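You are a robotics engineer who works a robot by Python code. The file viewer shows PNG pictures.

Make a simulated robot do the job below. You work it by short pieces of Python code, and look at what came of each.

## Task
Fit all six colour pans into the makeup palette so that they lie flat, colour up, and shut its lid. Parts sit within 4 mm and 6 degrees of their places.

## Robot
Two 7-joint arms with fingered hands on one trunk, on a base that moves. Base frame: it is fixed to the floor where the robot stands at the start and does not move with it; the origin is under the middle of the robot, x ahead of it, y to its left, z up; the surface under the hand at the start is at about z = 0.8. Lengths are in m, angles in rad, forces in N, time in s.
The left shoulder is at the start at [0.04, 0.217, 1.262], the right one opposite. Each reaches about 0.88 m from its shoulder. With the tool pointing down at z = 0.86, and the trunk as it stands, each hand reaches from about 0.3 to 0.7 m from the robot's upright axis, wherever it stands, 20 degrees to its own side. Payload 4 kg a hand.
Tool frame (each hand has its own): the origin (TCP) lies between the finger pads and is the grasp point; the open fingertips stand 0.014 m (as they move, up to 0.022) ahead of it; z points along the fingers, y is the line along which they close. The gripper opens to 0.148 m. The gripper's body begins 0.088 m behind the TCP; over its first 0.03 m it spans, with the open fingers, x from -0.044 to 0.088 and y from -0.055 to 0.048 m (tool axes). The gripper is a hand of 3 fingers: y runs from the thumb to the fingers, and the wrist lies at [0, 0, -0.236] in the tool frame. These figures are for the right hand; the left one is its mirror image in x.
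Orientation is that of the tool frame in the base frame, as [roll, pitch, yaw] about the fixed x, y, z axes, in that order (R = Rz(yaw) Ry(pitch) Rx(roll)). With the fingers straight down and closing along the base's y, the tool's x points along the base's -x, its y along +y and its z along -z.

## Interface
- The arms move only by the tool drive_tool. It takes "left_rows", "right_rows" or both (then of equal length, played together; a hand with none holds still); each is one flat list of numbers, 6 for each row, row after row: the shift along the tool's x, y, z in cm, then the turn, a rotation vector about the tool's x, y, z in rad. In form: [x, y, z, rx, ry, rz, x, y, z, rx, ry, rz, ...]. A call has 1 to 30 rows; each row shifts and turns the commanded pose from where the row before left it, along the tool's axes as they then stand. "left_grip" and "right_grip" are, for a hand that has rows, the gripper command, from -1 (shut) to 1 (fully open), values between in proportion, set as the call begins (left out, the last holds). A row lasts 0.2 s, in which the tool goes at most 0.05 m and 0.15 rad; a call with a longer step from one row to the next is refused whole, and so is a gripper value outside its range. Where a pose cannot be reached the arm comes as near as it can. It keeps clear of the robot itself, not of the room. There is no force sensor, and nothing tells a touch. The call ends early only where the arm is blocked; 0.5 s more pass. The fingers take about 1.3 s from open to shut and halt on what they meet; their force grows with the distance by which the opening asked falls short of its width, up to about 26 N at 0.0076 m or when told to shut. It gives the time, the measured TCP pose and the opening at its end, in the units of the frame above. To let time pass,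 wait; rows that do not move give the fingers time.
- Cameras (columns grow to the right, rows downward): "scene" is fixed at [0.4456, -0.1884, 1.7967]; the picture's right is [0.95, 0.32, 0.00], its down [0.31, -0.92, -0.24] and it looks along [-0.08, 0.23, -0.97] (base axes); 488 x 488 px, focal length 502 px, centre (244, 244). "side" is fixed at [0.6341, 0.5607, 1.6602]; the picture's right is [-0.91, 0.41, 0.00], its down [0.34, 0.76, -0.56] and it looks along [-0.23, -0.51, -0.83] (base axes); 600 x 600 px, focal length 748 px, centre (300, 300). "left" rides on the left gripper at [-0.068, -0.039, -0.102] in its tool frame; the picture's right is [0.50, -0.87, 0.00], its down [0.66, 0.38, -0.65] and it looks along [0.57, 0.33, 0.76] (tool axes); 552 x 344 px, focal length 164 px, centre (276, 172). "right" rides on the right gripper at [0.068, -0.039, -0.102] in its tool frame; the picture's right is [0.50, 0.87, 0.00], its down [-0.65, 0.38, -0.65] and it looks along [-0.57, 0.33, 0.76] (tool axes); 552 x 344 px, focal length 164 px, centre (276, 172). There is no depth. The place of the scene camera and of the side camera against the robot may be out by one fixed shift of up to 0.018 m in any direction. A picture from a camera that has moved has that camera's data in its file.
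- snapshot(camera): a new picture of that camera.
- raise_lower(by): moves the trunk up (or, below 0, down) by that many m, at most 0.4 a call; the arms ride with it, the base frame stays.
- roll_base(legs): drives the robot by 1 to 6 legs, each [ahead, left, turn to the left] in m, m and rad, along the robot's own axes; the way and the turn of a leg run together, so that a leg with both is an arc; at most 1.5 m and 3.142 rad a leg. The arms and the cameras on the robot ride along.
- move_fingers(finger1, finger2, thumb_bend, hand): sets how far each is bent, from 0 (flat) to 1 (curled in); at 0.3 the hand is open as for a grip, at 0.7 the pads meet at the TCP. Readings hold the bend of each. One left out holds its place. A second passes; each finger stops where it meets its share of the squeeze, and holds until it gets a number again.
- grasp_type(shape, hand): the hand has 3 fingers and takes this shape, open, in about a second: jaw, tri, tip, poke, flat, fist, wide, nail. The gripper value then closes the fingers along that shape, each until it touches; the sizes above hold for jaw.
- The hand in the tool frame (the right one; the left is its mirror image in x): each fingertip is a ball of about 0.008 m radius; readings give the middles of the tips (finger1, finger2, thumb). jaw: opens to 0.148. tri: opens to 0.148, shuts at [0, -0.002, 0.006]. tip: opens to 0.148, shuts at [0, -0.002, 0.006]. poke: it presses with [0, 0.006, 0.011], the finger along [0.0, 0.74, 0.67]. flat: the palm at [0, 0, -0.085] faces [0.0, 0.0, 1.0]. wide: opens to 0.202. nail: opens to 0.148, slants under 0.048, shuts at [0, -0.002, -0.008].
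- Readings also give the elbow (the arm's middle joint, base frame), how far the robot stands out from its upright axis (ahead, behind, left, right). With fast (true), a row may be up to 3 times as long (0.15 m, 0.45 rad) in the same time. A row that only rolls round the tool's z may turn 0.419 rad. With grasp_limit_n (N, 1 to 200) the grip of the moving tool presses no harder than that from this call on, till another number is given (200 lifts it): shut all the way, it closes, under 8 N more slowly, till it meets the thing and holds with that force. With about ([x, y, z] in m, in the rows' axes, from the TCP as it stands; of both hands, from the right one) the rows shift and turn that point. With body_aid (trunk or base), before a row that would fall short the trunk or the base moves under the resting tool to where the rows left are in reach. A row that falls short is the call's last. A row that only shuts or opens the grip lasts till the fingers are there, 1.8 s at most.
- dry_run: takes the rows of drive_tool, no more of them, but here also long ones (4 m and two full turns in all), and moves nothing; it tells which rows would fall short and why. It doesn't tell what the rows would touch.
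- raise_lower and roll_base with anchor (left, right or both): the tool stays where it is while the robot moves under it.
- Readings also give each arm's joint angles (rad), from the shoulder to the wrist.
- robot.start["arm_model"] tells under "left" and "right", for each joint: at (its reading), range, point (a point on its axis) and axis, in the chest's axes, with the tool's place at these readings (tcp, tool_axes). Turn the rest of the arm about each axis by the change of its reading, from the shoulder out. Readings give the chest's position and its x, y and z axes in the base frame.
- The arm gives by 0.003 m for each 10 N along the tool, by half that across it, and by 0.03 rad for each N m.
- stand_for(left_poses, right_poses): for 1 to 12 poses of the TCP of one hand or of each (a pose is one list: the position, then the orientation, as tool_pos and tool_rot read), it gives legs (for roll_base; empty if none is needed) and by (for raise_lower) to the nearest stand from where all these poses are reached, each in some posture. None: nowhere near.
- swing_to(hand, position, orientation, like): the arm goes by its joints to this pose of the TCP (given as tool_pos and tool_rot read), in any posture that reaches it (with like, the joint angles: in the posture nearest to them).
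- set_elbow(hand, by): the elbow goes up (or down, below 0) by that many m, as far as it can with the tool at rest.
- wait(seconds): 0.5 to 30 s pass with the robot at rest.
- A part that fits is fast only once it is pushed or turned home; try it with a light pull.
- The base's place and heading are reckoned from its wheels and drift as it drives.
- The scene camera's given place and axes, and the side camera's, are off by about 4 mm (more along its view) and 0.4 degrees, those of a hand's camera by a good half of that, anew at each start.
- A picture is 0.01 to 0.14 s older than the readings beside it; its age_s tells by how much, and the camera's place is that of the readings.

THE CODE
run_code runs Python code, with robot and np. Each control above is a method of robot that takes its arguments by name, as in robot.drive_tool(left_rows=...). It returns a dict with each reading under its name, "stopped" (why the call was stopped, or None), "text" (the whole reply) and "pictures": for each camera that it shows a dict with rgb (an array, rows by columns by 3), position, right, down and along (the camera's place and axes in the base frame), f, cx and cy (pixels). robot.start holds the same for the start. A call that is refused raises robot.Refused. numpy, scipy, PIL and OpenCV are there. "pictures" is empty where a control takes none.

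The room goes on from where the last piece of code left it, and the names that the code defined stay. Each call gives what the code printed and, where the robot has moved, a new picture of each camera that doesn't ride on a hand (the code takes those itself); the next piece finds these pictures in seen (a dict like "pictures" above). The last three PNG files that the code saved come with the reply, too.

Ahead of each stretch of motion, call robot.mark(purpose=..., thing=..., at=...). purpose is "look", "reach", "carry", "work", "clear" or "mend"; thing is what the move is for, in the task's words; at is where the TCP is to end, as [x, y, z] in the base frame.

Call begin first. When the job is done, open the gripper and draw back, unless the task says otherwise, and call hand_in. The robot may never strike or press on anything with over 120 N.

Request:
begin()

```text
The code runs in /workdir/runs/start0.
clock: 0.0
left_tool_pos: [0.3593, 0.2754, 1.0601]
left_tool_rot: [-3.141, -0.001, 3.142]
left_finger_gap: 0.1479
left_shape: jaw
left_bend: [0.3, 0.3, 0.3]
left_fingertips: [[-0.0711, 0.0404, 0.0061], [0.0706, 0.0406, 0.0063], [-0.0003, -0.0825, 0.0059]]
left_joint angles: [1.415, 1.068, -1.23, 2.323, -2.271, 2.21, -1.103]
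left_elbow: [0.2403, 0.5223, 1.2413]
right_tool_pos: [0.6022, -0.0923, 0.9998]
right_tool_rot: [-3.139, -0.002, 3.141]
right_finger_gap: 0.1483
right_shape: jaw
right_bend: [0.3, 0.3, 0.3]
right_fingertips: [[0.0711, 0.0414, 0.0067], [-0.0711, 0.0416, 0.0057], [0.0007, -0.0825, 0.0049]]
right_joint angles: [1.421, 0.269, -1.342, 1.169, -2.484, 2.073, 1.74]
right_elbow: [0.4, -0.2862, 1.2164]
trunk travel left (down, up): [-0.432, 0.074]
robot x, y, heading: [0.0018, -0.0031, -0.002]
stands out: [0.686, 0.276, 0.594, 0.36]
chest position: [0.0056, 0.0022, 1.2602]
chest axes: [[1.0, 0.0, -0.0046], [0.0, 1.0, -0.0011], [0.0046, 0.0011, 1.0]]
at 0 s; pictures: scene, side
```

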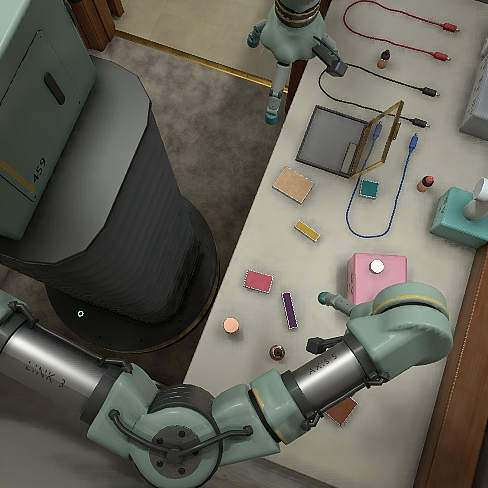

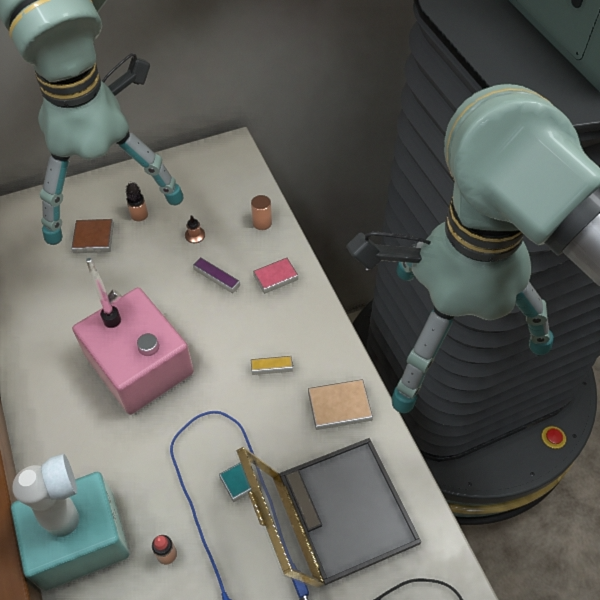

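```python
import numpy as np, cv2
from PIL import Image
print(robot.start.keys())
P0 = robot.start['pictures']
for k,v in P0.items():
    print(k, {a:(b if a!='rgb' else b.shape) for a,b in v.items()})
print(robot.start['arm_model'])
def save(name, img, box=None, s=1):
    im = Image.fromarray(img)
    if box: im = im.crop(box)
    if s!=1: im = im.resize((int(im.width*s), int(im.height*s)), Image.LANCZOS)
    im.save(name)
L = robot.snapshot(camera='left')
R = robot.snapshot(camera='right')
print(L['text'])
save('left0.png', L['pictures']['left']['rgb'], s=2)
save('right0.png', R['pictures']['right']['rgb'], s=2)
save('scene0.png', P0['scene']['rgb'], (200,80,460,440), 4)
```

```text
dict_keys(['stopped', 'text', 'clock', 'left_tool_pos', 'left_tool_rot', 'left_finger_gap', 'left_shape', 'left_bend', 'left_fingertips', 'left_joint angles', 'left_elbow', 'right_tool_pos', 'right_tool_rot', 'right_finger_gap', 'right_shape', 'right_bend', 'right_fingertips', 'right_joint angles', 'right_elbow', 'trunk travel left (down, up)', 'robot x, y, heading', 'stands out', 'chest position', 'chest axes', 'pictures', 'arm_model'])
scene {'position': array([ 0.4456, -0.1884,  1.7967]), 'right': array([0.947 , 0.3213, 0.    ]), 'down': array([ 0.3117, -0.9185, -0.2433]), 'along': array([-0.0782,  0.2304, -0.97  ]), 'f': 501.8, 'cx': 244.0, 'cy': 244.0, 'age_s': 0.107, 'rgb': (488, 488, 3)}
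right {'position': array([ 0.5346, -0.132 ,  1.1027]), 'right': array([-4.997e-01,  8.662e-01, -4.000e-04]), 'down': array([0.6558, 0.3787, 0.6531]), 'along': array([ 0.5659,  0.326 , -0.7573]), 'f': 164.0, 'cx': 276.0, 'cy': 172.0, 'age_s': 0.088, 'rgb': (344, 552, 3)}
left {'position': array([0.4283, 0.2374, 1.1612]), 'right': array([-5.008e-01, -8.655e-01,  5.000e-04]), 'down': array([-0.6551,  0.3795,  0.6533]), 'along': array([-0.5656,  0.3269, -0.7571]), 'f': 164.0, 'cx': 276.0, 'cy': 172.0, 'age_s': 0.089, 'rgb': (344, 552, 3)}
side {'position': array([0.6341, 0.5607, 1.6602]), 'right': array([-0.9129,  0.4082,  0.    ]), 'down': array([ 0.3384,  0.7569, -0.5591]), 'along': array([-0.2282, -0.5104, -0.8291]), 'f': 747.6, 'cx': 300.0, 'cy': 300.0, 'age_s': 0.078, 'rgb': (600, 600, 3)}
{'left': {'at': [1.41616, 1.06867, -1.23098, 2.32373, -2.27155, 2.21011, -1.10357], 'range': [[-1.15192, 2.96706], [-0.40143, 2.56563], [-2.56563, 2.56563], [0.03491, 2.51327], [-2.86234, 2.86234], [-2.86234, 2.86234], [-3.00197, 3.00197]], 'point': [[0.0341, 0.145, 0.0012], [0.0341, 0.2151, 0.0012], [0.0863, 0.3112, -0.0065], [0.234, 0.5217, -0.0185], [0.2896, 0.4489, 0.0018], [0.3476, 0.2731, 0.0393], [0.3481, 0.2731, -0.0157]], 'axis': [[0.0, -1.0, -0.0011], [0.1494, -0.0011, 0.9888], [-0.4758, -0.8767, 0.0709], [0.148, -0.1593, -0.9761], [-0.3074, 0.9307, -0.1985], [0.3858, 0.7724, 0.5044], [-0.0082, -0.0014, 1.0]], 'slides': [False, False, False, False, False, False, False], 'tcp': [0.3496, 0.2734, -0.1964], 'tool_axes': [[-1.0, 0.0, -0.0082], [0.0, 1.0, 0.0014], [0.0082, 0.0014, -1.0]]}, 'right': {'at': [1.42035, 0.26948, -1.34303, 1.1685, -2.48343, 2.0731, 1.7394], 'range': [[-1.15192, 2.96706], [-0.40143, 2.56563], [-2.56563, 2.56563], [0.03491, 2.51327], [-2.86234, 2.86234],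 [-2.86234, 2.86234], [-3.00197, 3.00197]], 'point': [[0.0342, -0.1478, 0.0008], [0.0342, -0.218, 0.0007], [0.1386, -0.2471, -0.0146], [0.3912, -0.287, -0.0449], [0.471, -0.2379, -0.0406], [0.5918, -0.0944, -0.0185], [0.5923, -0.0943, -0.0735]], 'axis': [[0.0, -1.0, -0.0011], [-0.1453, 0.0011, -0.9894], [0.9537, -0.2661, -0.1404], [0.0821, -0.2188, 0.9723], [0.6397, 0.7597, 0.1169], [-0.141, 0.8542, -0.5004], [0.0082, 0.0011, -1.0]], 'slides': [False, False, False, False, False, False, False], 'tcp': [0.5938, -0.0941, -0.2542], 'tool_axes': [[-1.0, 0.0001, -0.0082], [0.0001, 1.0, 0.0011], [0.0082, 0.0011, -1.0]]}}
taken
at 0 s; pictures: left0.png, right0.png, scene0.png
```

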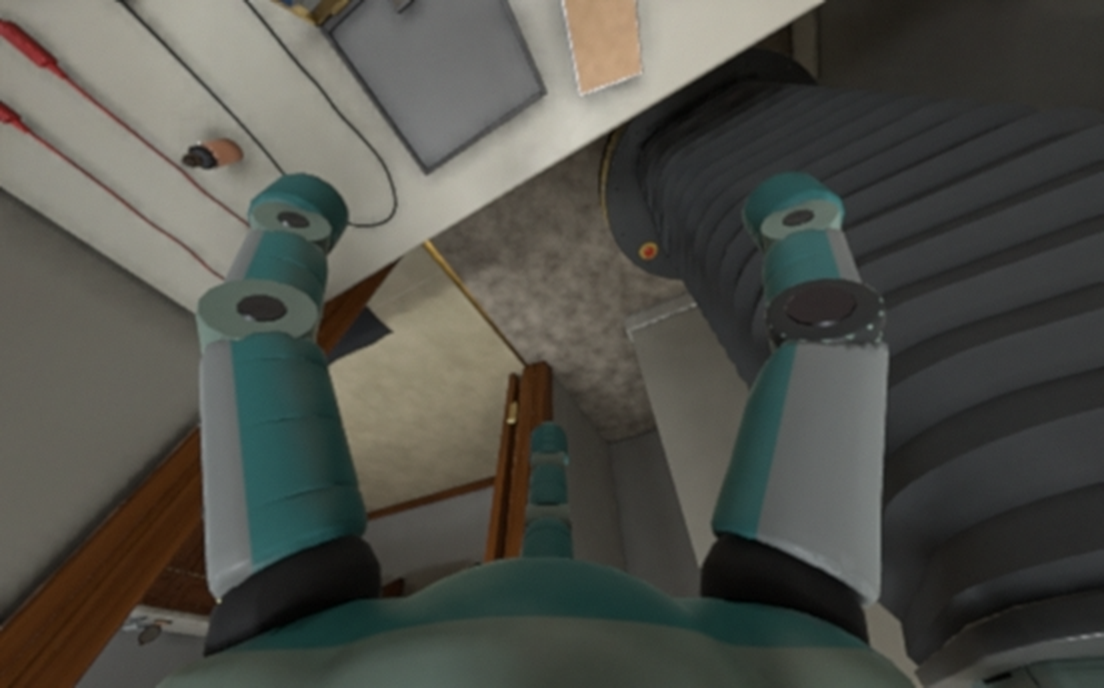

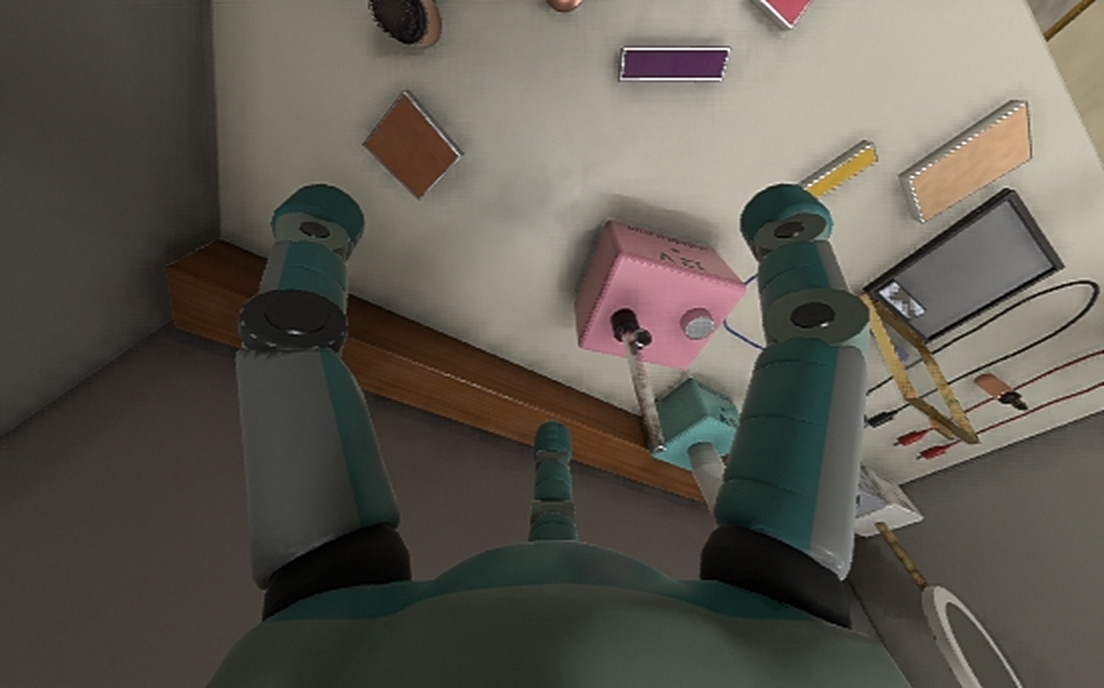

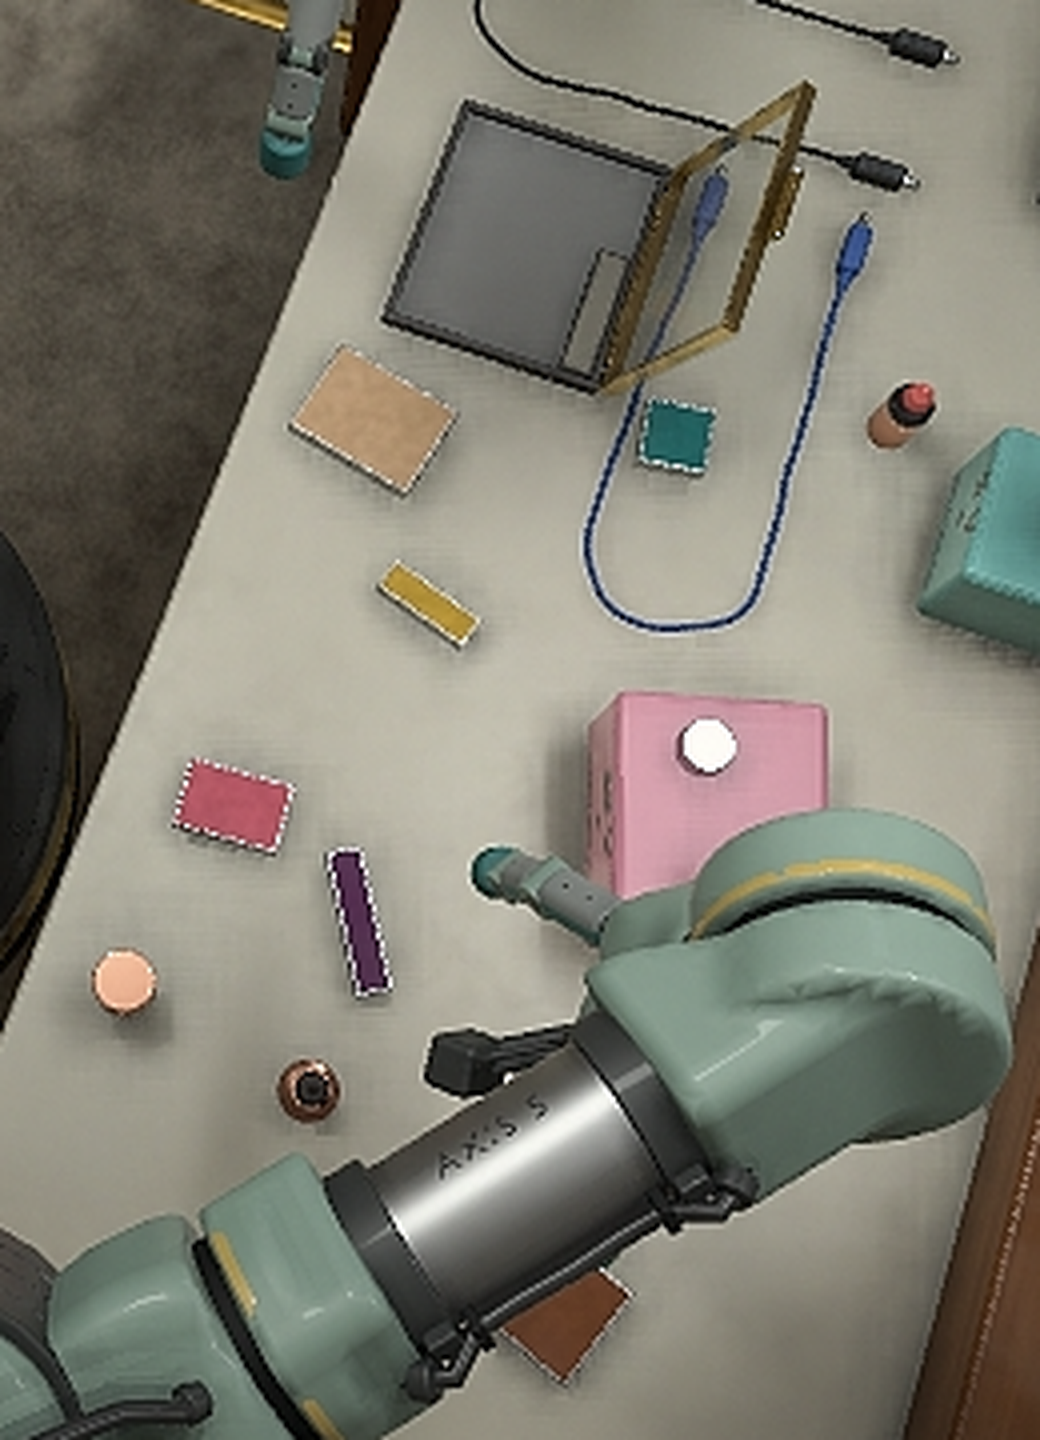

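```python
save('side_pal.png', P0['side']['rgb'], (200,340,440,600), 5)
save('scene_pal.png', P0['scene']['rgb'], (265,90,415,250), 8)
save('right_pal.png', R['pictures']['right']['rgb'], (390,35,552,235), 6)
```

```text
at 0 s; pictures: side_pal.png, scene_pal.png, right_pal.png
```

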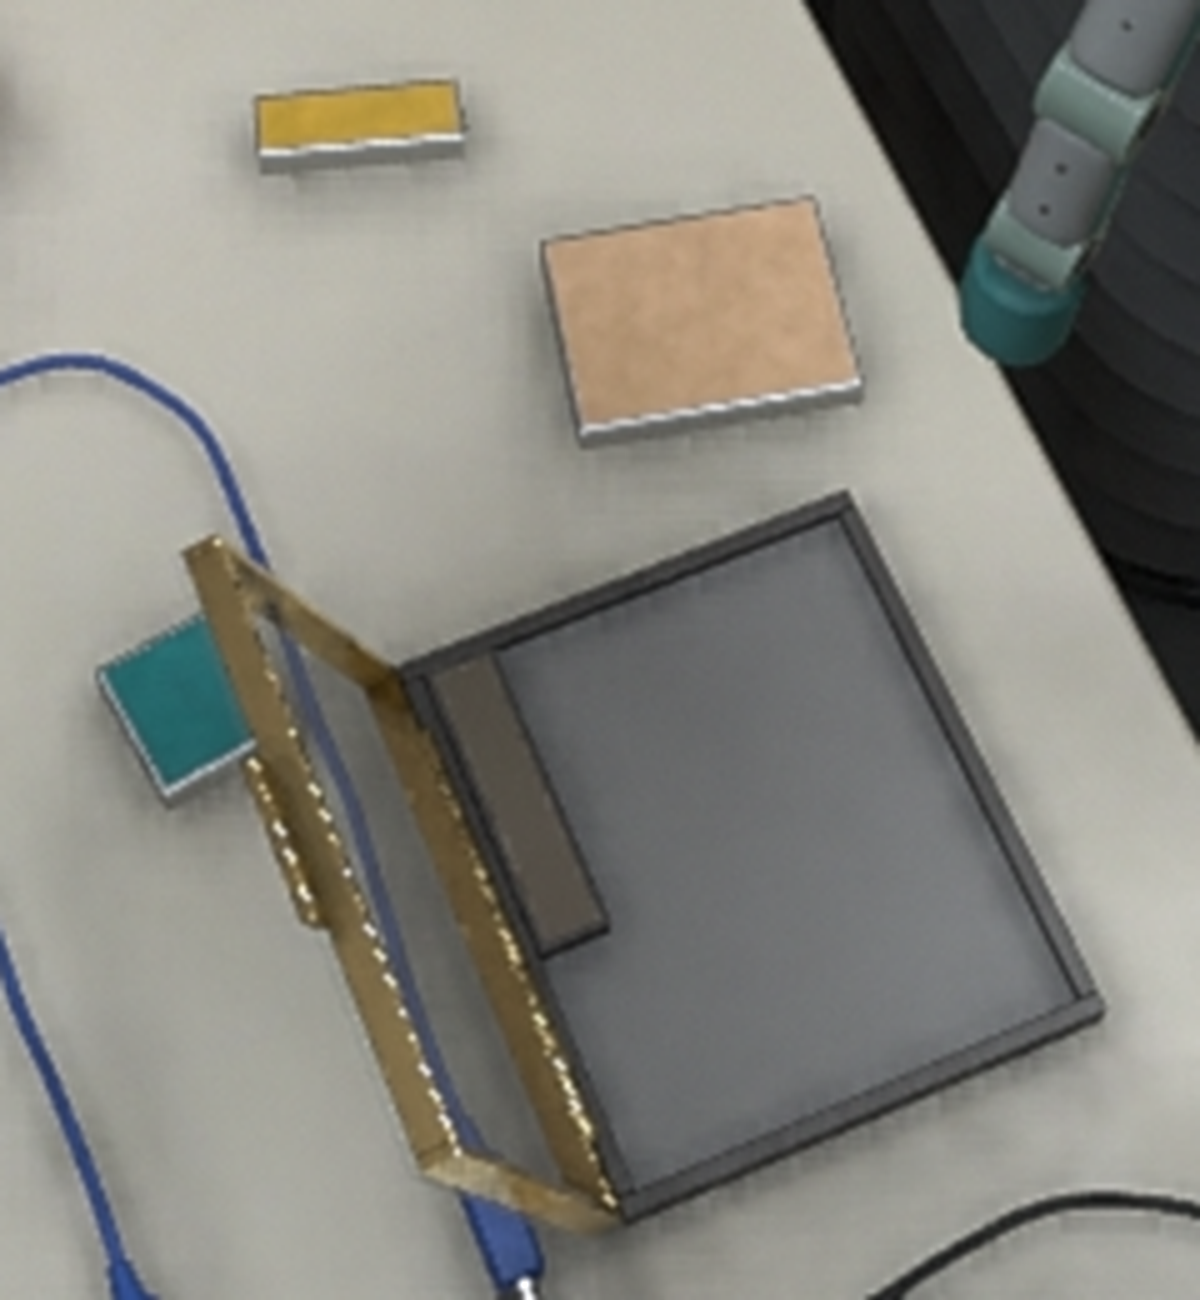

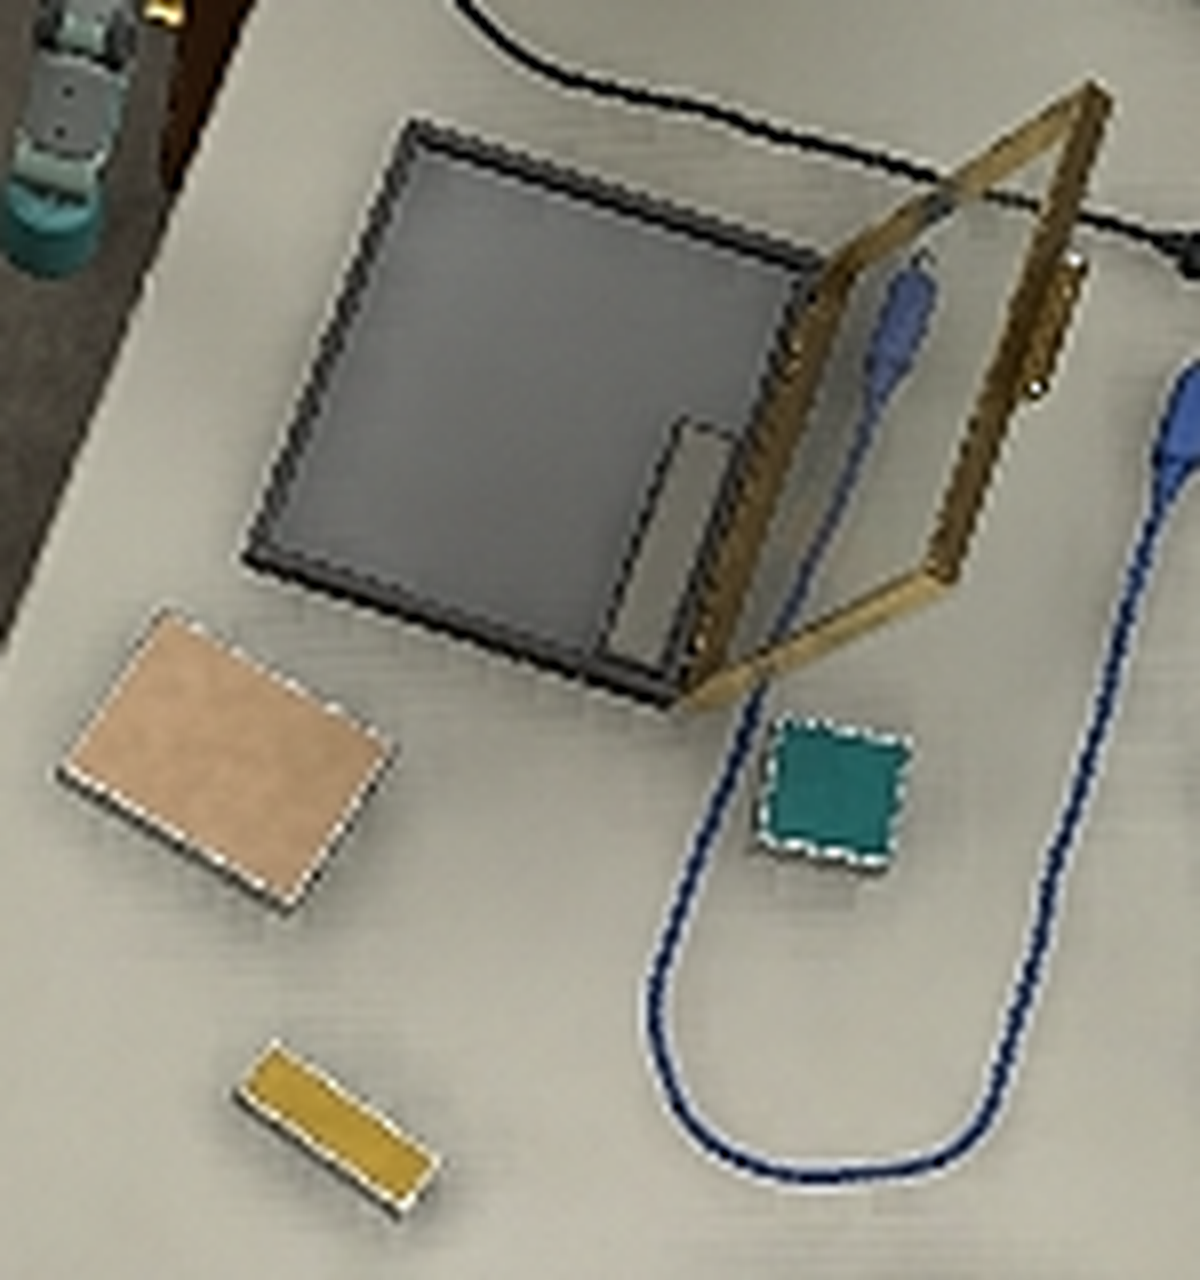

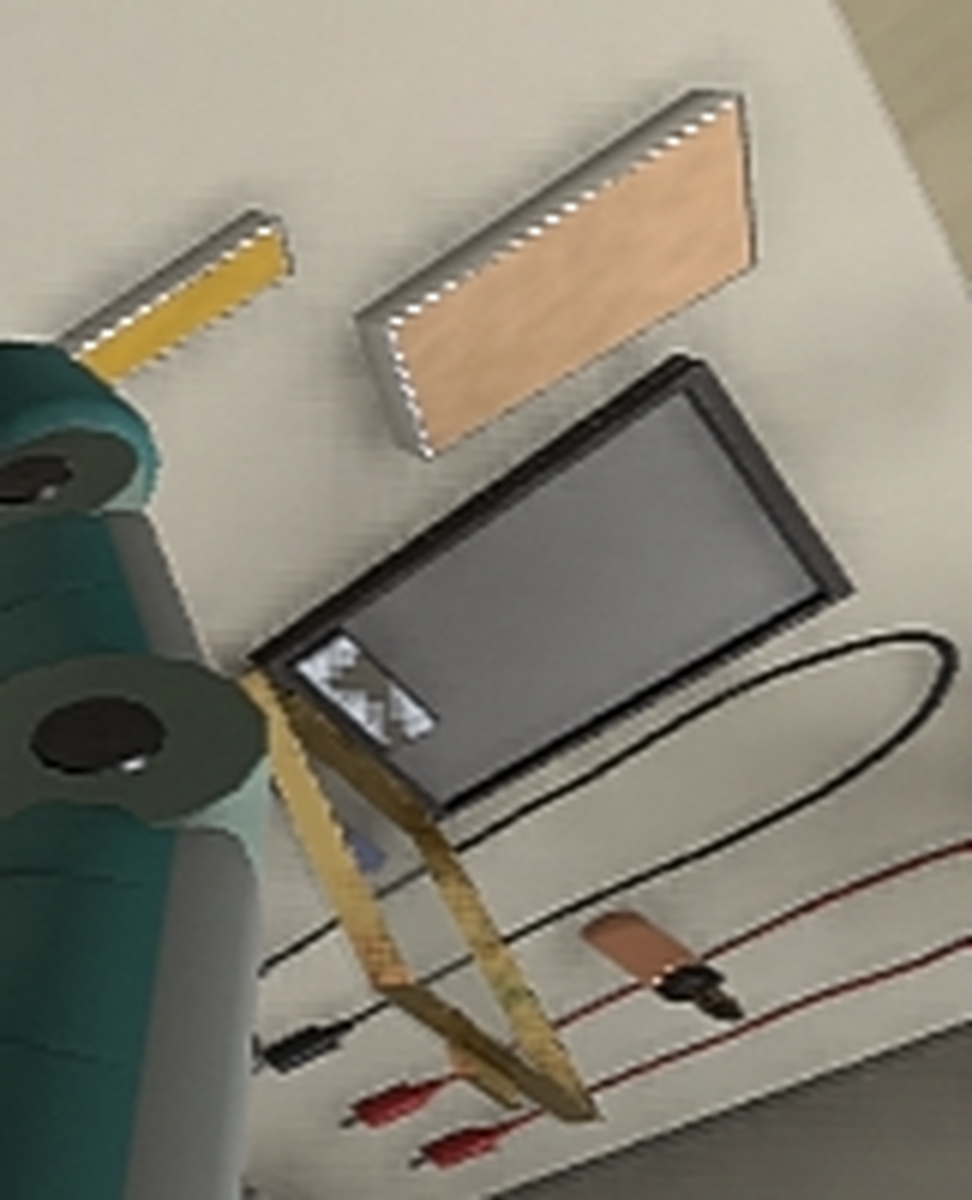

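```python
C0 = dict(P0)
def ray(c,u,v):
    d = np.array(c['along'])+ (u-c['cx'])/c['f']*np.array(c['right']) + (v-c['cy'])/c['f']*np.array(c['down'])
    return np.array(c['position']), d/np.linalg.norm(d)
def onz(c,u,v,z):
    p,d = ray(c,u,v); return p+d*(z-p[2])/d[2]
def proj(c,X):
    X=np.asarray(X,float)-np.array(c['position'])
    z=X@np.array(c['along'])
    return np.stack([c['cx']+c['f']*(X@np.array(c['right']))/z, c['cy']+c['f']*(X@np.array(c['down']))/z],-1)
def tri(obs):
    A=np.zeros((3,3));b=np.zeros(3)
    rs=[ray(c,u,v) for c,u,v in obs]
    for p,d in rs:
        M=np.eye(3)-np.outer(d,d);A+=M;b+=M@p
    X=np.linalg.solve(A,b)
    return X,[round(float(np.linalg.norm((np.eye(3)-np.outer(d,d))@(X-p))),4) for p,d in rs]
np.set_printoptions(precision=4,suppress=True,linewidth=160)
sd=lambda x,y:(C0['side'],200+x/5,340+y/5)
sc=lambda x,y:(C0['scene'],265+x/8,90+y/8)
rt=lambda x,y:(C0['right'],390+x/6,35+y/6)
lf=lambda x,y:(C0['left'],x/2,y/2)
pts={
 'tray near right':[sd(848,492),sc(245,552),rt(703,362),lf(546,92)],
 'tray near left':[sd(1102,998),sc(410,120),rt(855,590),lf(427,174)],
 'tan a':[sd(815,197),sc(58,765),rt(740,95),lf(640,75)],
 'tan b':[sd(862,383),sc(168,610),rt(756,262),lf(583,97)],
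 'tan c':[sd(580,433),sc(398,745),rt(428,458)],
 'tan d':[sd(541,243),sc(288,903),rt(392,322)],
 'lid top right':[sd(200,545),sc(945,577),rt(392,985)],
 'lid top left':[sd(440,1160),sc(1098,92),rt(590,1115)],
}
for k,o in pts.items():
    print(k, tri(o[:2]), tri(o), tri(o[2:]) if len(o)>3 else '')
def ortho(c,z,x0,x1,y0,y1,res=0.0005):
    # picture up = +x, picture left = +y
    xs=np.arange(x1,x0,-res); ys=np.arange(y1,y0,-res)
    Y,X=np.meshgrid(ys,xs)
    uv=proj(c,np.stack([X,Y,np.full_like(X,z)],-1)).astype(np.float32)
    return cv2.remap(c['rgb'],uv[...,0]-0.5,uv[...,1]-0.5,cv2.INTER_CUBIC)
save('o_side.png',ortho(C0['side'],0.808,0.3,0.85,-0.4,0.4,0.0006))
save('o_scene.png',ortho(C0['scene'],0.808,0.3,0.85,-0.4,0.4,0.0006))
save('o_right.png',ortho(C0['right'],0.808,0.3,0.85,-0.4,0.4,0.0006))
```

```text
tray near right (array([0.4079, 0.2574, 0.8102]), [0.0022, 0.0022]) (array([0.4093, 0.255 , 0.8053]), [0.0049, 0.0036, 0.0024, 0.0051]) (array([0.4117, 0.2514, 0.8055]), [0.0016, 0.0016])
tray near left (array([0.4127, 0.3906, 0.8143]), [0.0024, 0.0024]) (array([0.4134, 0.3895, 0.8065]), [0.005, 0.0043, 0.0023, 0.0046]) (array([0.4155, 0.386 , 0.8062]), [0.0014, 0.0014])
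tan a (array([0.3797, 0.1833, 0.8136]), [0.0021, 0.0021]) (array([0.3807, 0.1808, 0.8082]), [0.0046, 0.0037, 0.0029, 0.0041]) (array([0.3828, 0.1778, 0.8072]), [0.001, 0.001])
tan b (array([0.3931, 0.234 , 0.8134]), [0.0028, 0.0028]) (array([0.3931, 0.2306, 0.8085]), [0.0048, 0.0048, 0.0024, 0.0049]) (array([0.3946, 0.226 , 0.8093]), [0.0001, 0.0001])
tan c (array([0.4617, 0.2174, 0.8125]), [0.0024, 0.0024]) (array([0.4617, 0.2167, 0.8066]), [0.0035, 0.0033, 0.0025]) 
tan d (array([0.4481, 0.1664, 0.8128]), [0.0015, 0.0015]) (array([0.4479, 0.1653, 0.8066]), [0.0028, 0.0032, 0.0027]) 
lid top right (array([0.5682, 0.2528, 0.9236]), [0.0027, 0.0027]) (array([0.5693, 0.2523, 0.9183]), [0.0043, 0.0031, 0.003]) 
lid top left (array([0.5716, 0.3875, 0.9221]), [0.0022, 0.0022]) (array([0.572 , 0.3878, 0.9171]), [0.0031, 0.003, 0.002])
at 0 s; pictures: o_side.png, o_scene.png, o_right.png
```

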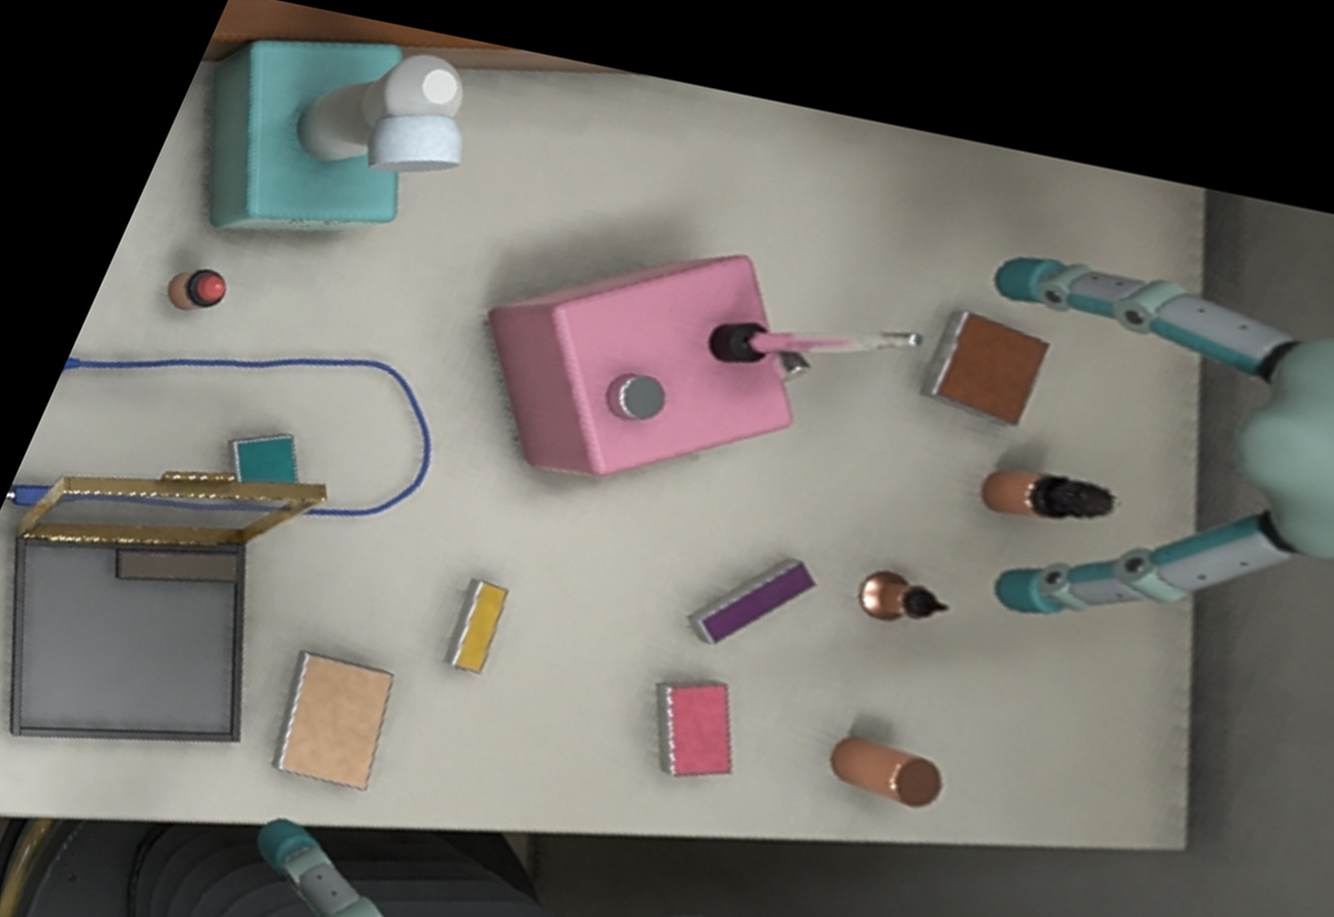

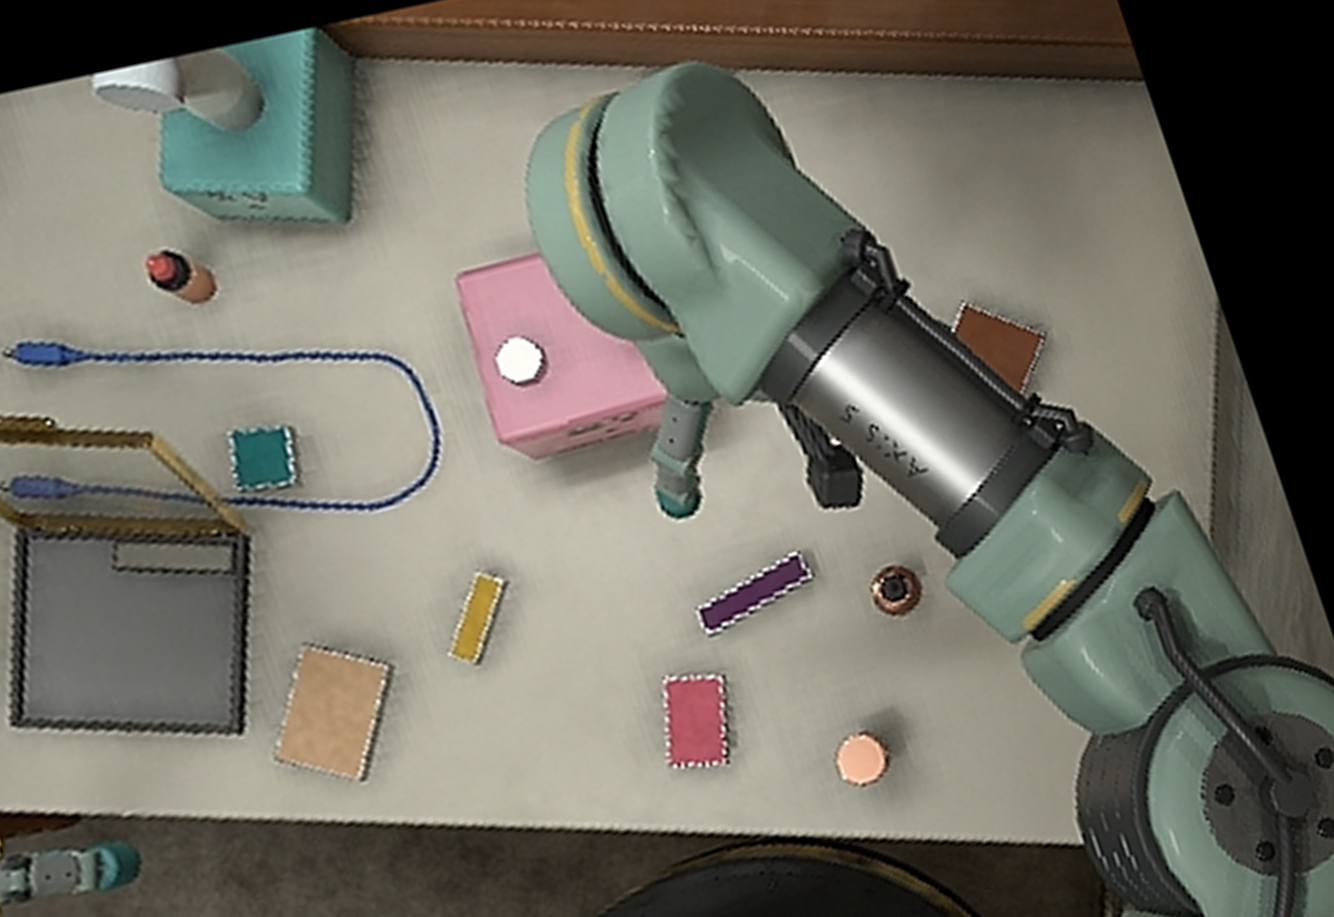

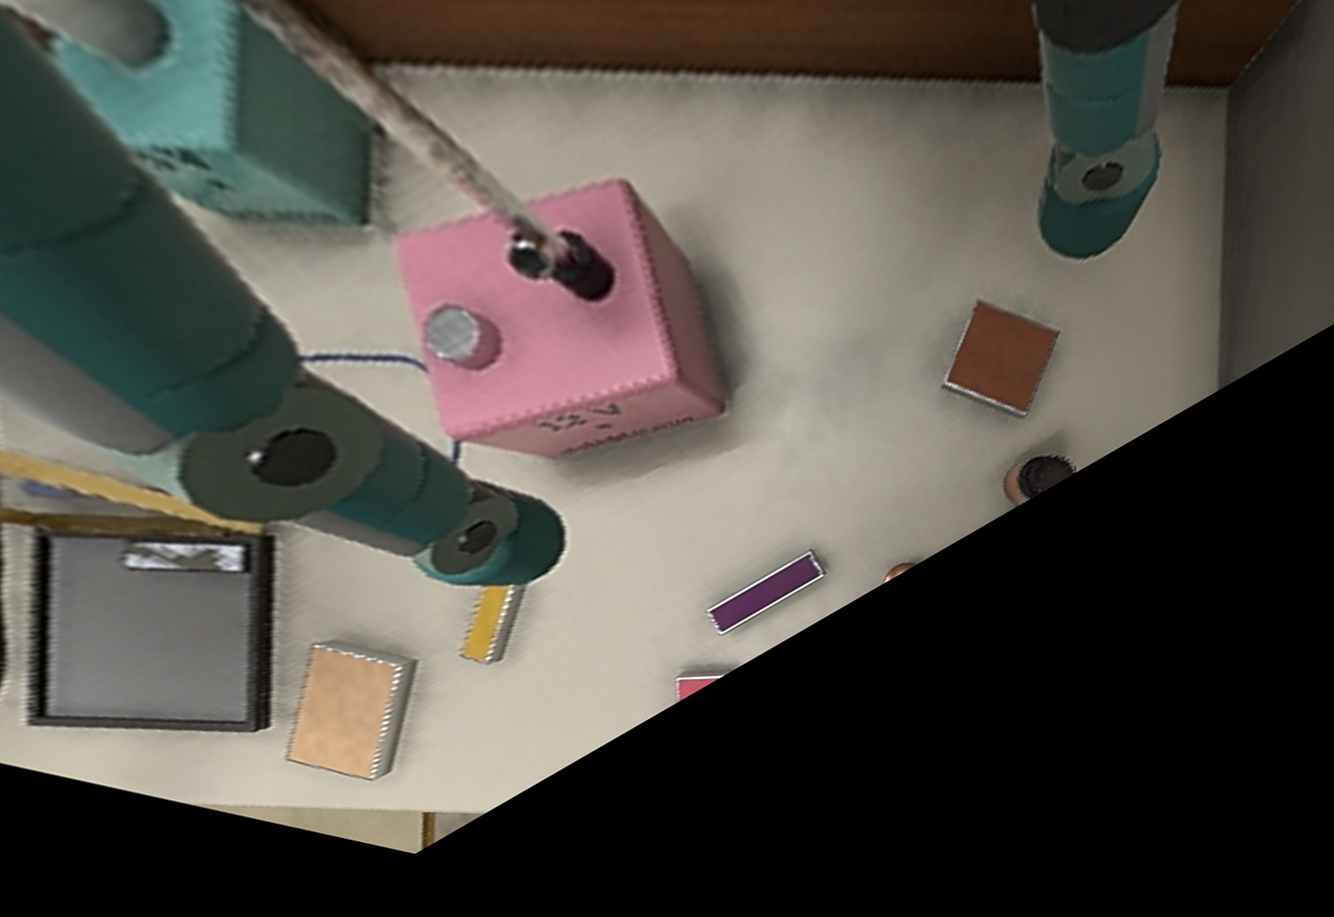

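```python
pieces={'T':(4,3),'B':(3,3),'K':(3,2),'G':(2,2),'P':(4,1),'Y':(3,1)}
sols=[]
def solve(g,left):
    if not left: sols.append(g.copy()); return
    r,c=np.argwhere(g=='.')[0]
    for k in left:
        for (h,w) in {pieces[k],pieces[k][::-1]}:
            if r+h<=6 and c+w<=7 and (g[r:r+h,c:c+w]=='.').all():
                g[r:r+h,c:c+w]=k; solve(g,[x for x in left if x!=k]); g[r:r+h,c:c+w]='.'
g=np.full((6,7),'.');g[0,3:]='m'
solve(g,list(pieces))
print(len(sols))
for r in range(6): print('   '.join(''.join(s[r]) for s in sols))
save('side_b.png', P0['side']['rgb'], (60,170,310,300), 6)
save('right_b.png', R['pictures']['right']['rgb'], (170,0,420,110), 6)
save('side_hand.png', P0['side']['rgb'], (330,180,580,430), 5)
```

```text
1
BBBmmmm
BBBKKKP
BBBKKKP
TTTTGGP
TTTTGGP
TTTTYYY
at 0 s; pictures: side_b.png, right_b.png, side_hand.png
```

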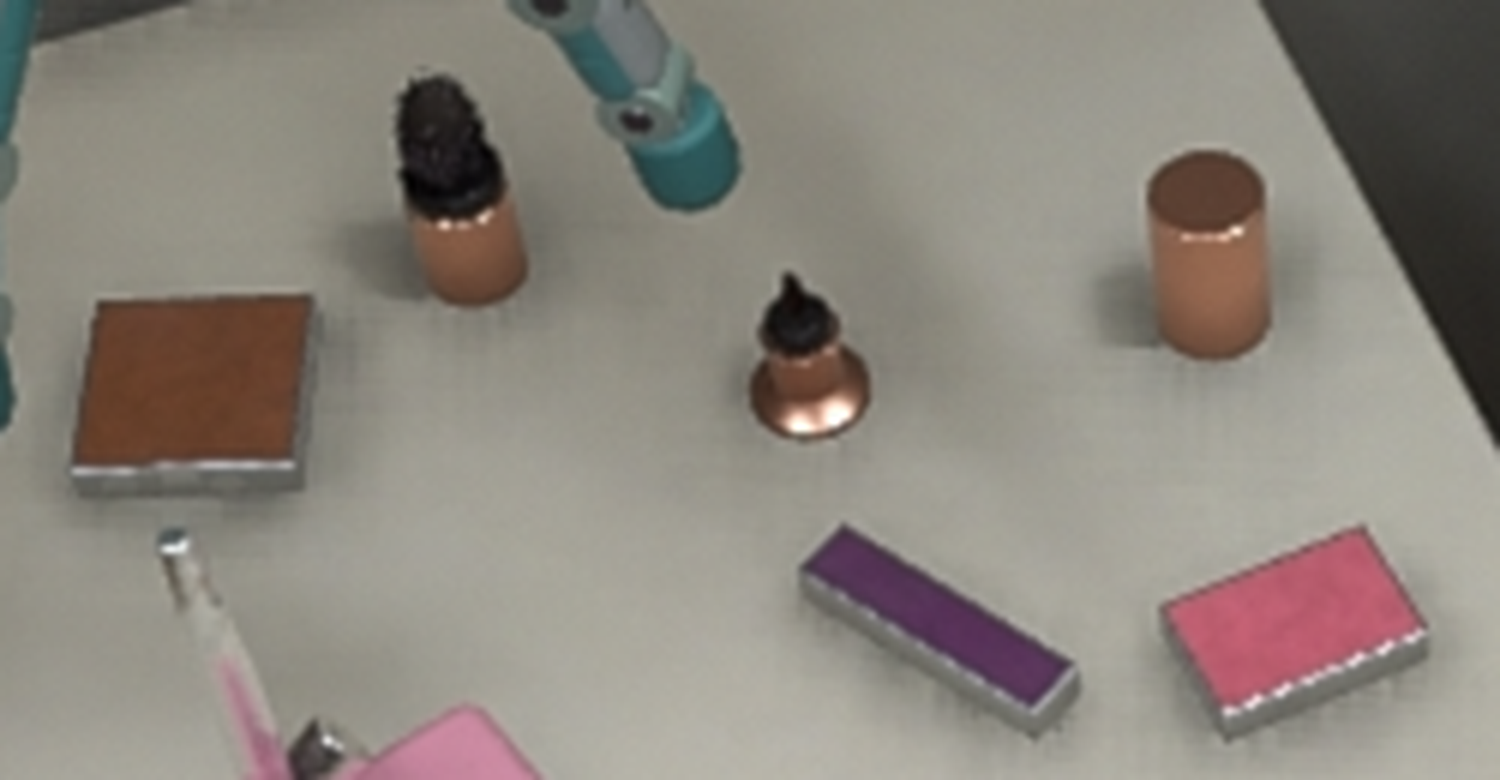

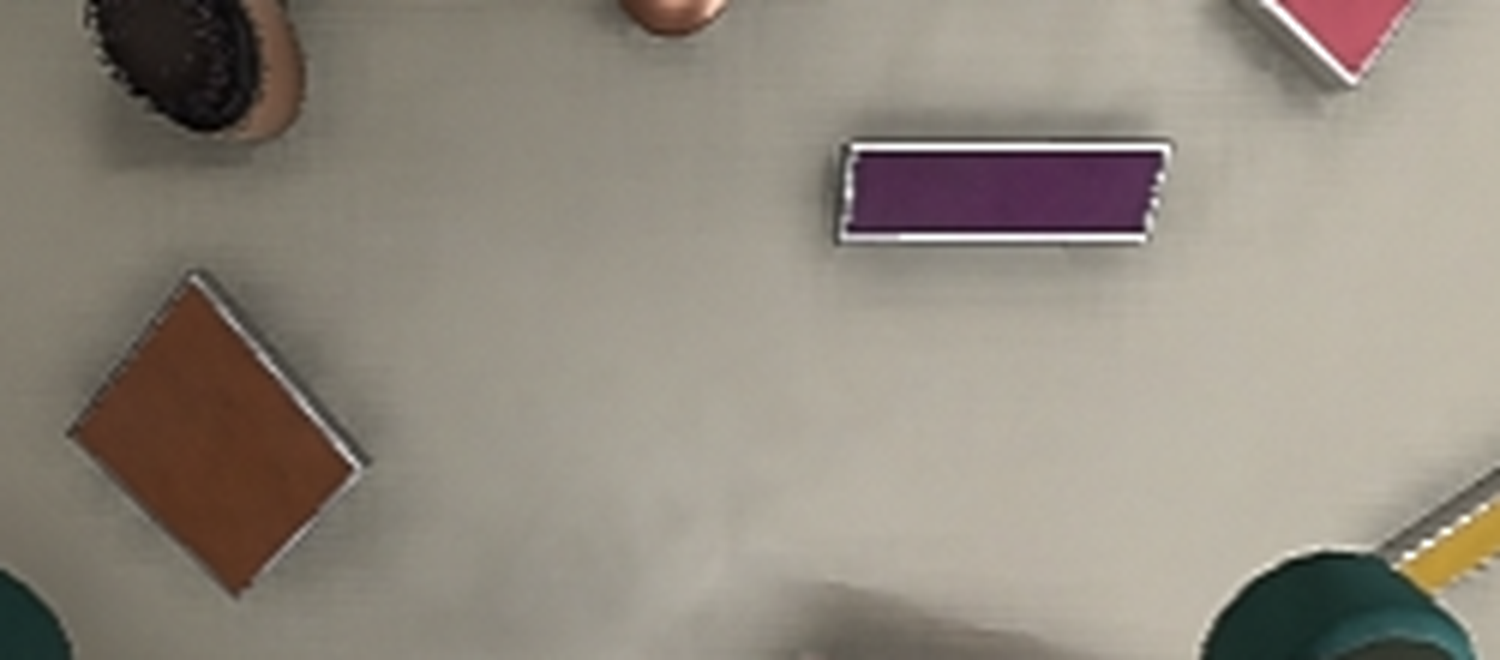

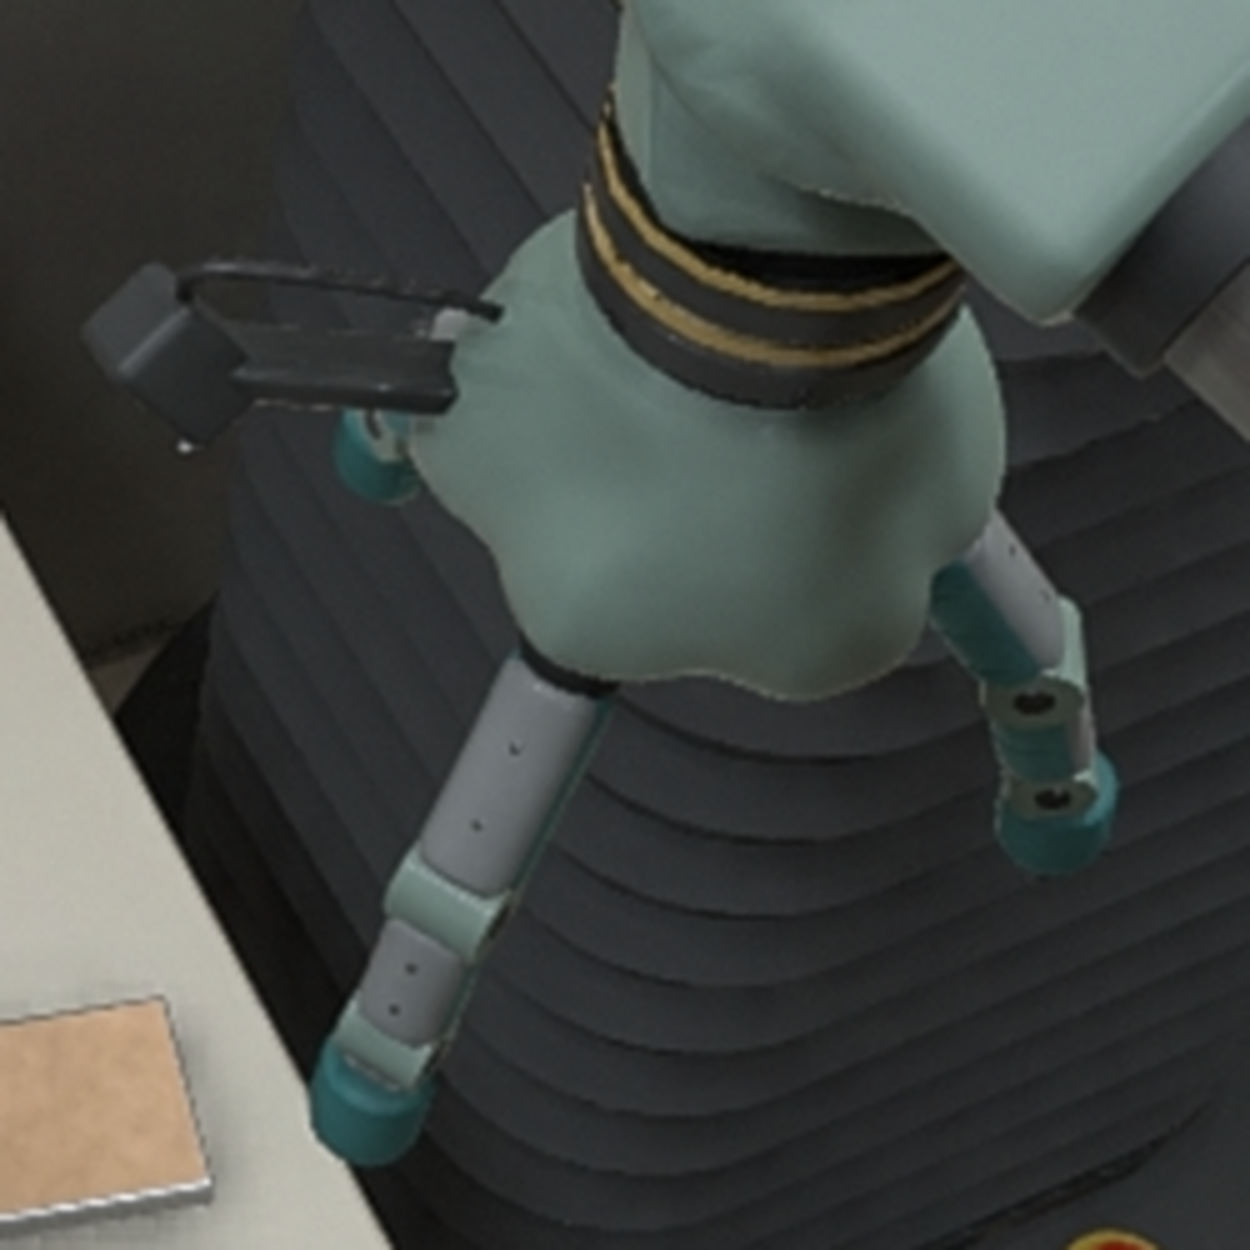

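```python
from scipy.optimize import least_squares
from scipy.special import erf
from scipy.spatial.transform import Rotation as Ro
from scipy import ndimage as ndi
def rect(cx,cy,th,a,b,z):
    c,s=np.cos(th),np.sin(th)
    return np.array([[cx+c*i*a/2-s*j*b/2, cy+s*i*a/2+c*j*b/2, z] for i,j in [(1,1),(-1,1),(-1,-1),(1,-1)]])
def sdists(poly,U,V):
    A=0.5*np.sum(poly[:,0]*np.roll(poly[:,1],-1)-np.roll(poly[:,0],-1)*poly[:,1])
    out=[]
    for i in range(len(poly)):
        p,q=poly[i],poly[(i+1)%len(poly)]
        e=(q-p)/(np.linalg.norm(q-p)+1e-12); n=np.array([-e[1],e[0]])*np.sign(A)
        out.append((U-p[0])*n[0]+(V-p[1])*n[1])
    return np.array(out)
def cover(poly,U,V,sg):
    return np.prod(0.5+0.5*erf(sdists(poly,U,V)/(sg*1.41421)),0)
def chroma(img):
    f=img.astype(float)
    return np.stack([f[...,0]-f[...,1], 0.5*(f[...,0]+f[...,1])-f[...,2]],-1)
def fitcol(c,init,z,fixdim=False,mask=None,band=4):
    p=np.array(list(init)+[0.8],float)
    ch=chroma(c['rgb']);H,W=ch.shape[:2]
    V,U=np.mgrid[0:H,0:W]+0.5
    for it in range(3):
        d=sdists(proj(c,rect(*p[:5],z)),U,V).min(0)
        m=(d>-band)&(d<band+2)
        if mask is not None: m&=mask
        u,v,y=U[m],V[m],ch[m]
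        def res(q):
            q=q.copy()
            if fixdim: q[3:5]=init[3:5]
            cv=cover(proj(c,rect(*q[:5],z)),u,v,abs(q[5]))
            A=np.stack([cv,1-cv],1)
            return (A@np.linalg.lstsq(A,y,rcond=None)[0]-y).ravel()
        r=least_squares(res,p,x_scale=[1e-3,1e-3,.02,1e-3,1e-3,.2],loss='soft_l1',f_scale=5,diff_step=None)
        p=r.x
    return p,np.sqrt(np.mean(r.fun**2))
o2w=lambda px,py:(0.85-py*0.0006,0.4-px*0.0006)
init={'T':(*o2w(335,718),-0.23,0.070,0.052),'Y':(*o2w(480,622),-0.3,0.052,0.016),'G':(*o2w(264,460),0.08,0.034,0.034),
      'K':(*o2w(699,726),0.03,0.052,0.034),'P':(*o2w(757,598),-1.04,0.070,0.016),'B':(*o2w(993,366),-0.37,0.052,0.052)}
F0={}
for k in init:
    for cam,z in [('side',0.813),('scene',0.813),('right',0.808)]:
        if (k,cam) in [('G','side'),('B','scene'),('G','right'),('K','right'),('Y','right')]: continue
        i=list(init[k])
        if cam!='side': i[0]+=0.003
        if cam=='right': i[1]-=0.005
        p,e=fitcol(C0[cam],i,z)
        F0[k,cam]=p
        print(k,cam,np.round(p[:2],4),round(np.degrees(p[2]),1),np.round(p[3:5]*1000,1),round(p[5],2),round(e,1))
```

```text
T side [0.418 0.2  ] -13.7 [68.7 50.2] 1.05 2.0
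T scene [0.4226 0.1996] -13.9 [67.8 49.6] 0.89 1.3
T right [0.4221 0.1949] -13.5 [68.7 50.5] 0.99 2.7
Y side [0.4746 0.1138] -18.3 [50.6 14. ] 1.07 2.5
Y scene [0.4792 0.1132] -18.5 [49.7 13.6] 0.93 1.8
G scene [0.5751 0.2409] 6.5 [32.7 32.5] 1.06 3.3
K side [ 0.4134 -0.0165] 2.8 [51.3 32.6] 1.13 1.8
K scene [ 0.4177 -0.0175] 2.8 [50.2 32.1] 0.94 4.2
P side [ 0.4894 -0.0507] -59.7 [68.3 14.3] 1.19 2.0
P scene [ 0.4938 -0.0521] -60.1 [68.2 14.2] 1.06 2.4
P right [ 0.4943 -0.0587] -59.8 [67.8 13.8] 1.05 3.0
B side [ 0.629  -0.1911] -21.2 [50.5 49.3] 1.07 2.1
B right [ 0.6362 -0.2008] -21.6 [50.1 50.3] 0.98 1.9
at 0 s; pictures: none, as the robot has not moved
```

```python
import matplotlib
matplotlib.use('Agg')
import matplotlib.pyplot as plt
def prof(c,p0,dirv,nv,half,lo,hi,step=0.00025):
    # samples of real pixels, located on the plane spanned by dirv,nv through p0
    p0=np.array(p0);dirv=np.array(dirv,float);nv=np.array(nv,float);N=np.cross(dirv,nv)
    H,W=c['rgb'].shape[:2];V,U=np.mgrid[0:H,0:W]+0.5
    D=np.array(c['along'])+((U-c['cx'])/c['f'])[...,None]*np.array(c['right'])+((V-c['cy'])/c['f'])[...,None]*np.array(c['down'])
    t=((p0-c['position'])@N)/(D@N)
    X=np.array(c['position'])+D*t[...,None]-p0
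    a=X@dirv;b=X@nv
    m=(abs(a)<half)&(b>lo)&(b<hi)&(t>0)
    return b[m]*1000,c['rgb'][m].astype(float)
fig,ax=plt.subplots(5,4,figsize=(20,16))
for r,(k,cam,z,dims) in enumerate([('T','side',0.813,(.068,.050)),('T','right',.808,(.068,.05)),('P','side',.813,(.068,.014)),('B','right',.808,(.05,.05)),('K','side',.813,(.05,.032))]):
    p=F0[k,cam]
    for j in range(4):
        th=p[2]+j*np.pi/2
        n=np.array([np.cos(th),np.sin(th),0]);d=np.array([-n[1],n[0],0])
        p0=np.array([p[0],p[1],z])+n*dims[j%2]/2
        b,y=prof(C0[cam],p0,d,n,dims[1-j%2]/2-0.004,-0.006,0.02)
        for ch,col in enumerate('rgb'): ax[r,j].plot(b,y[:,ch],col+'.',ms=3)
        v=p0-C0[cam]['position']
        ax[r,j].set_title(f"{k} {cam} side{j} tan={-(v@n)/-v[2]:.3f}");ax[r,j].grid()
plt.tight_layout();plt.savefig('prof.png',dpi=75)
```

```text
Traceback (most recent call last):
  File "code6", line 2, in <module>
    import matplotlib
ModuleNotFoundError: No module named 'matplotlib'
at 0 s; pictures: none, as the robot has not moved
```

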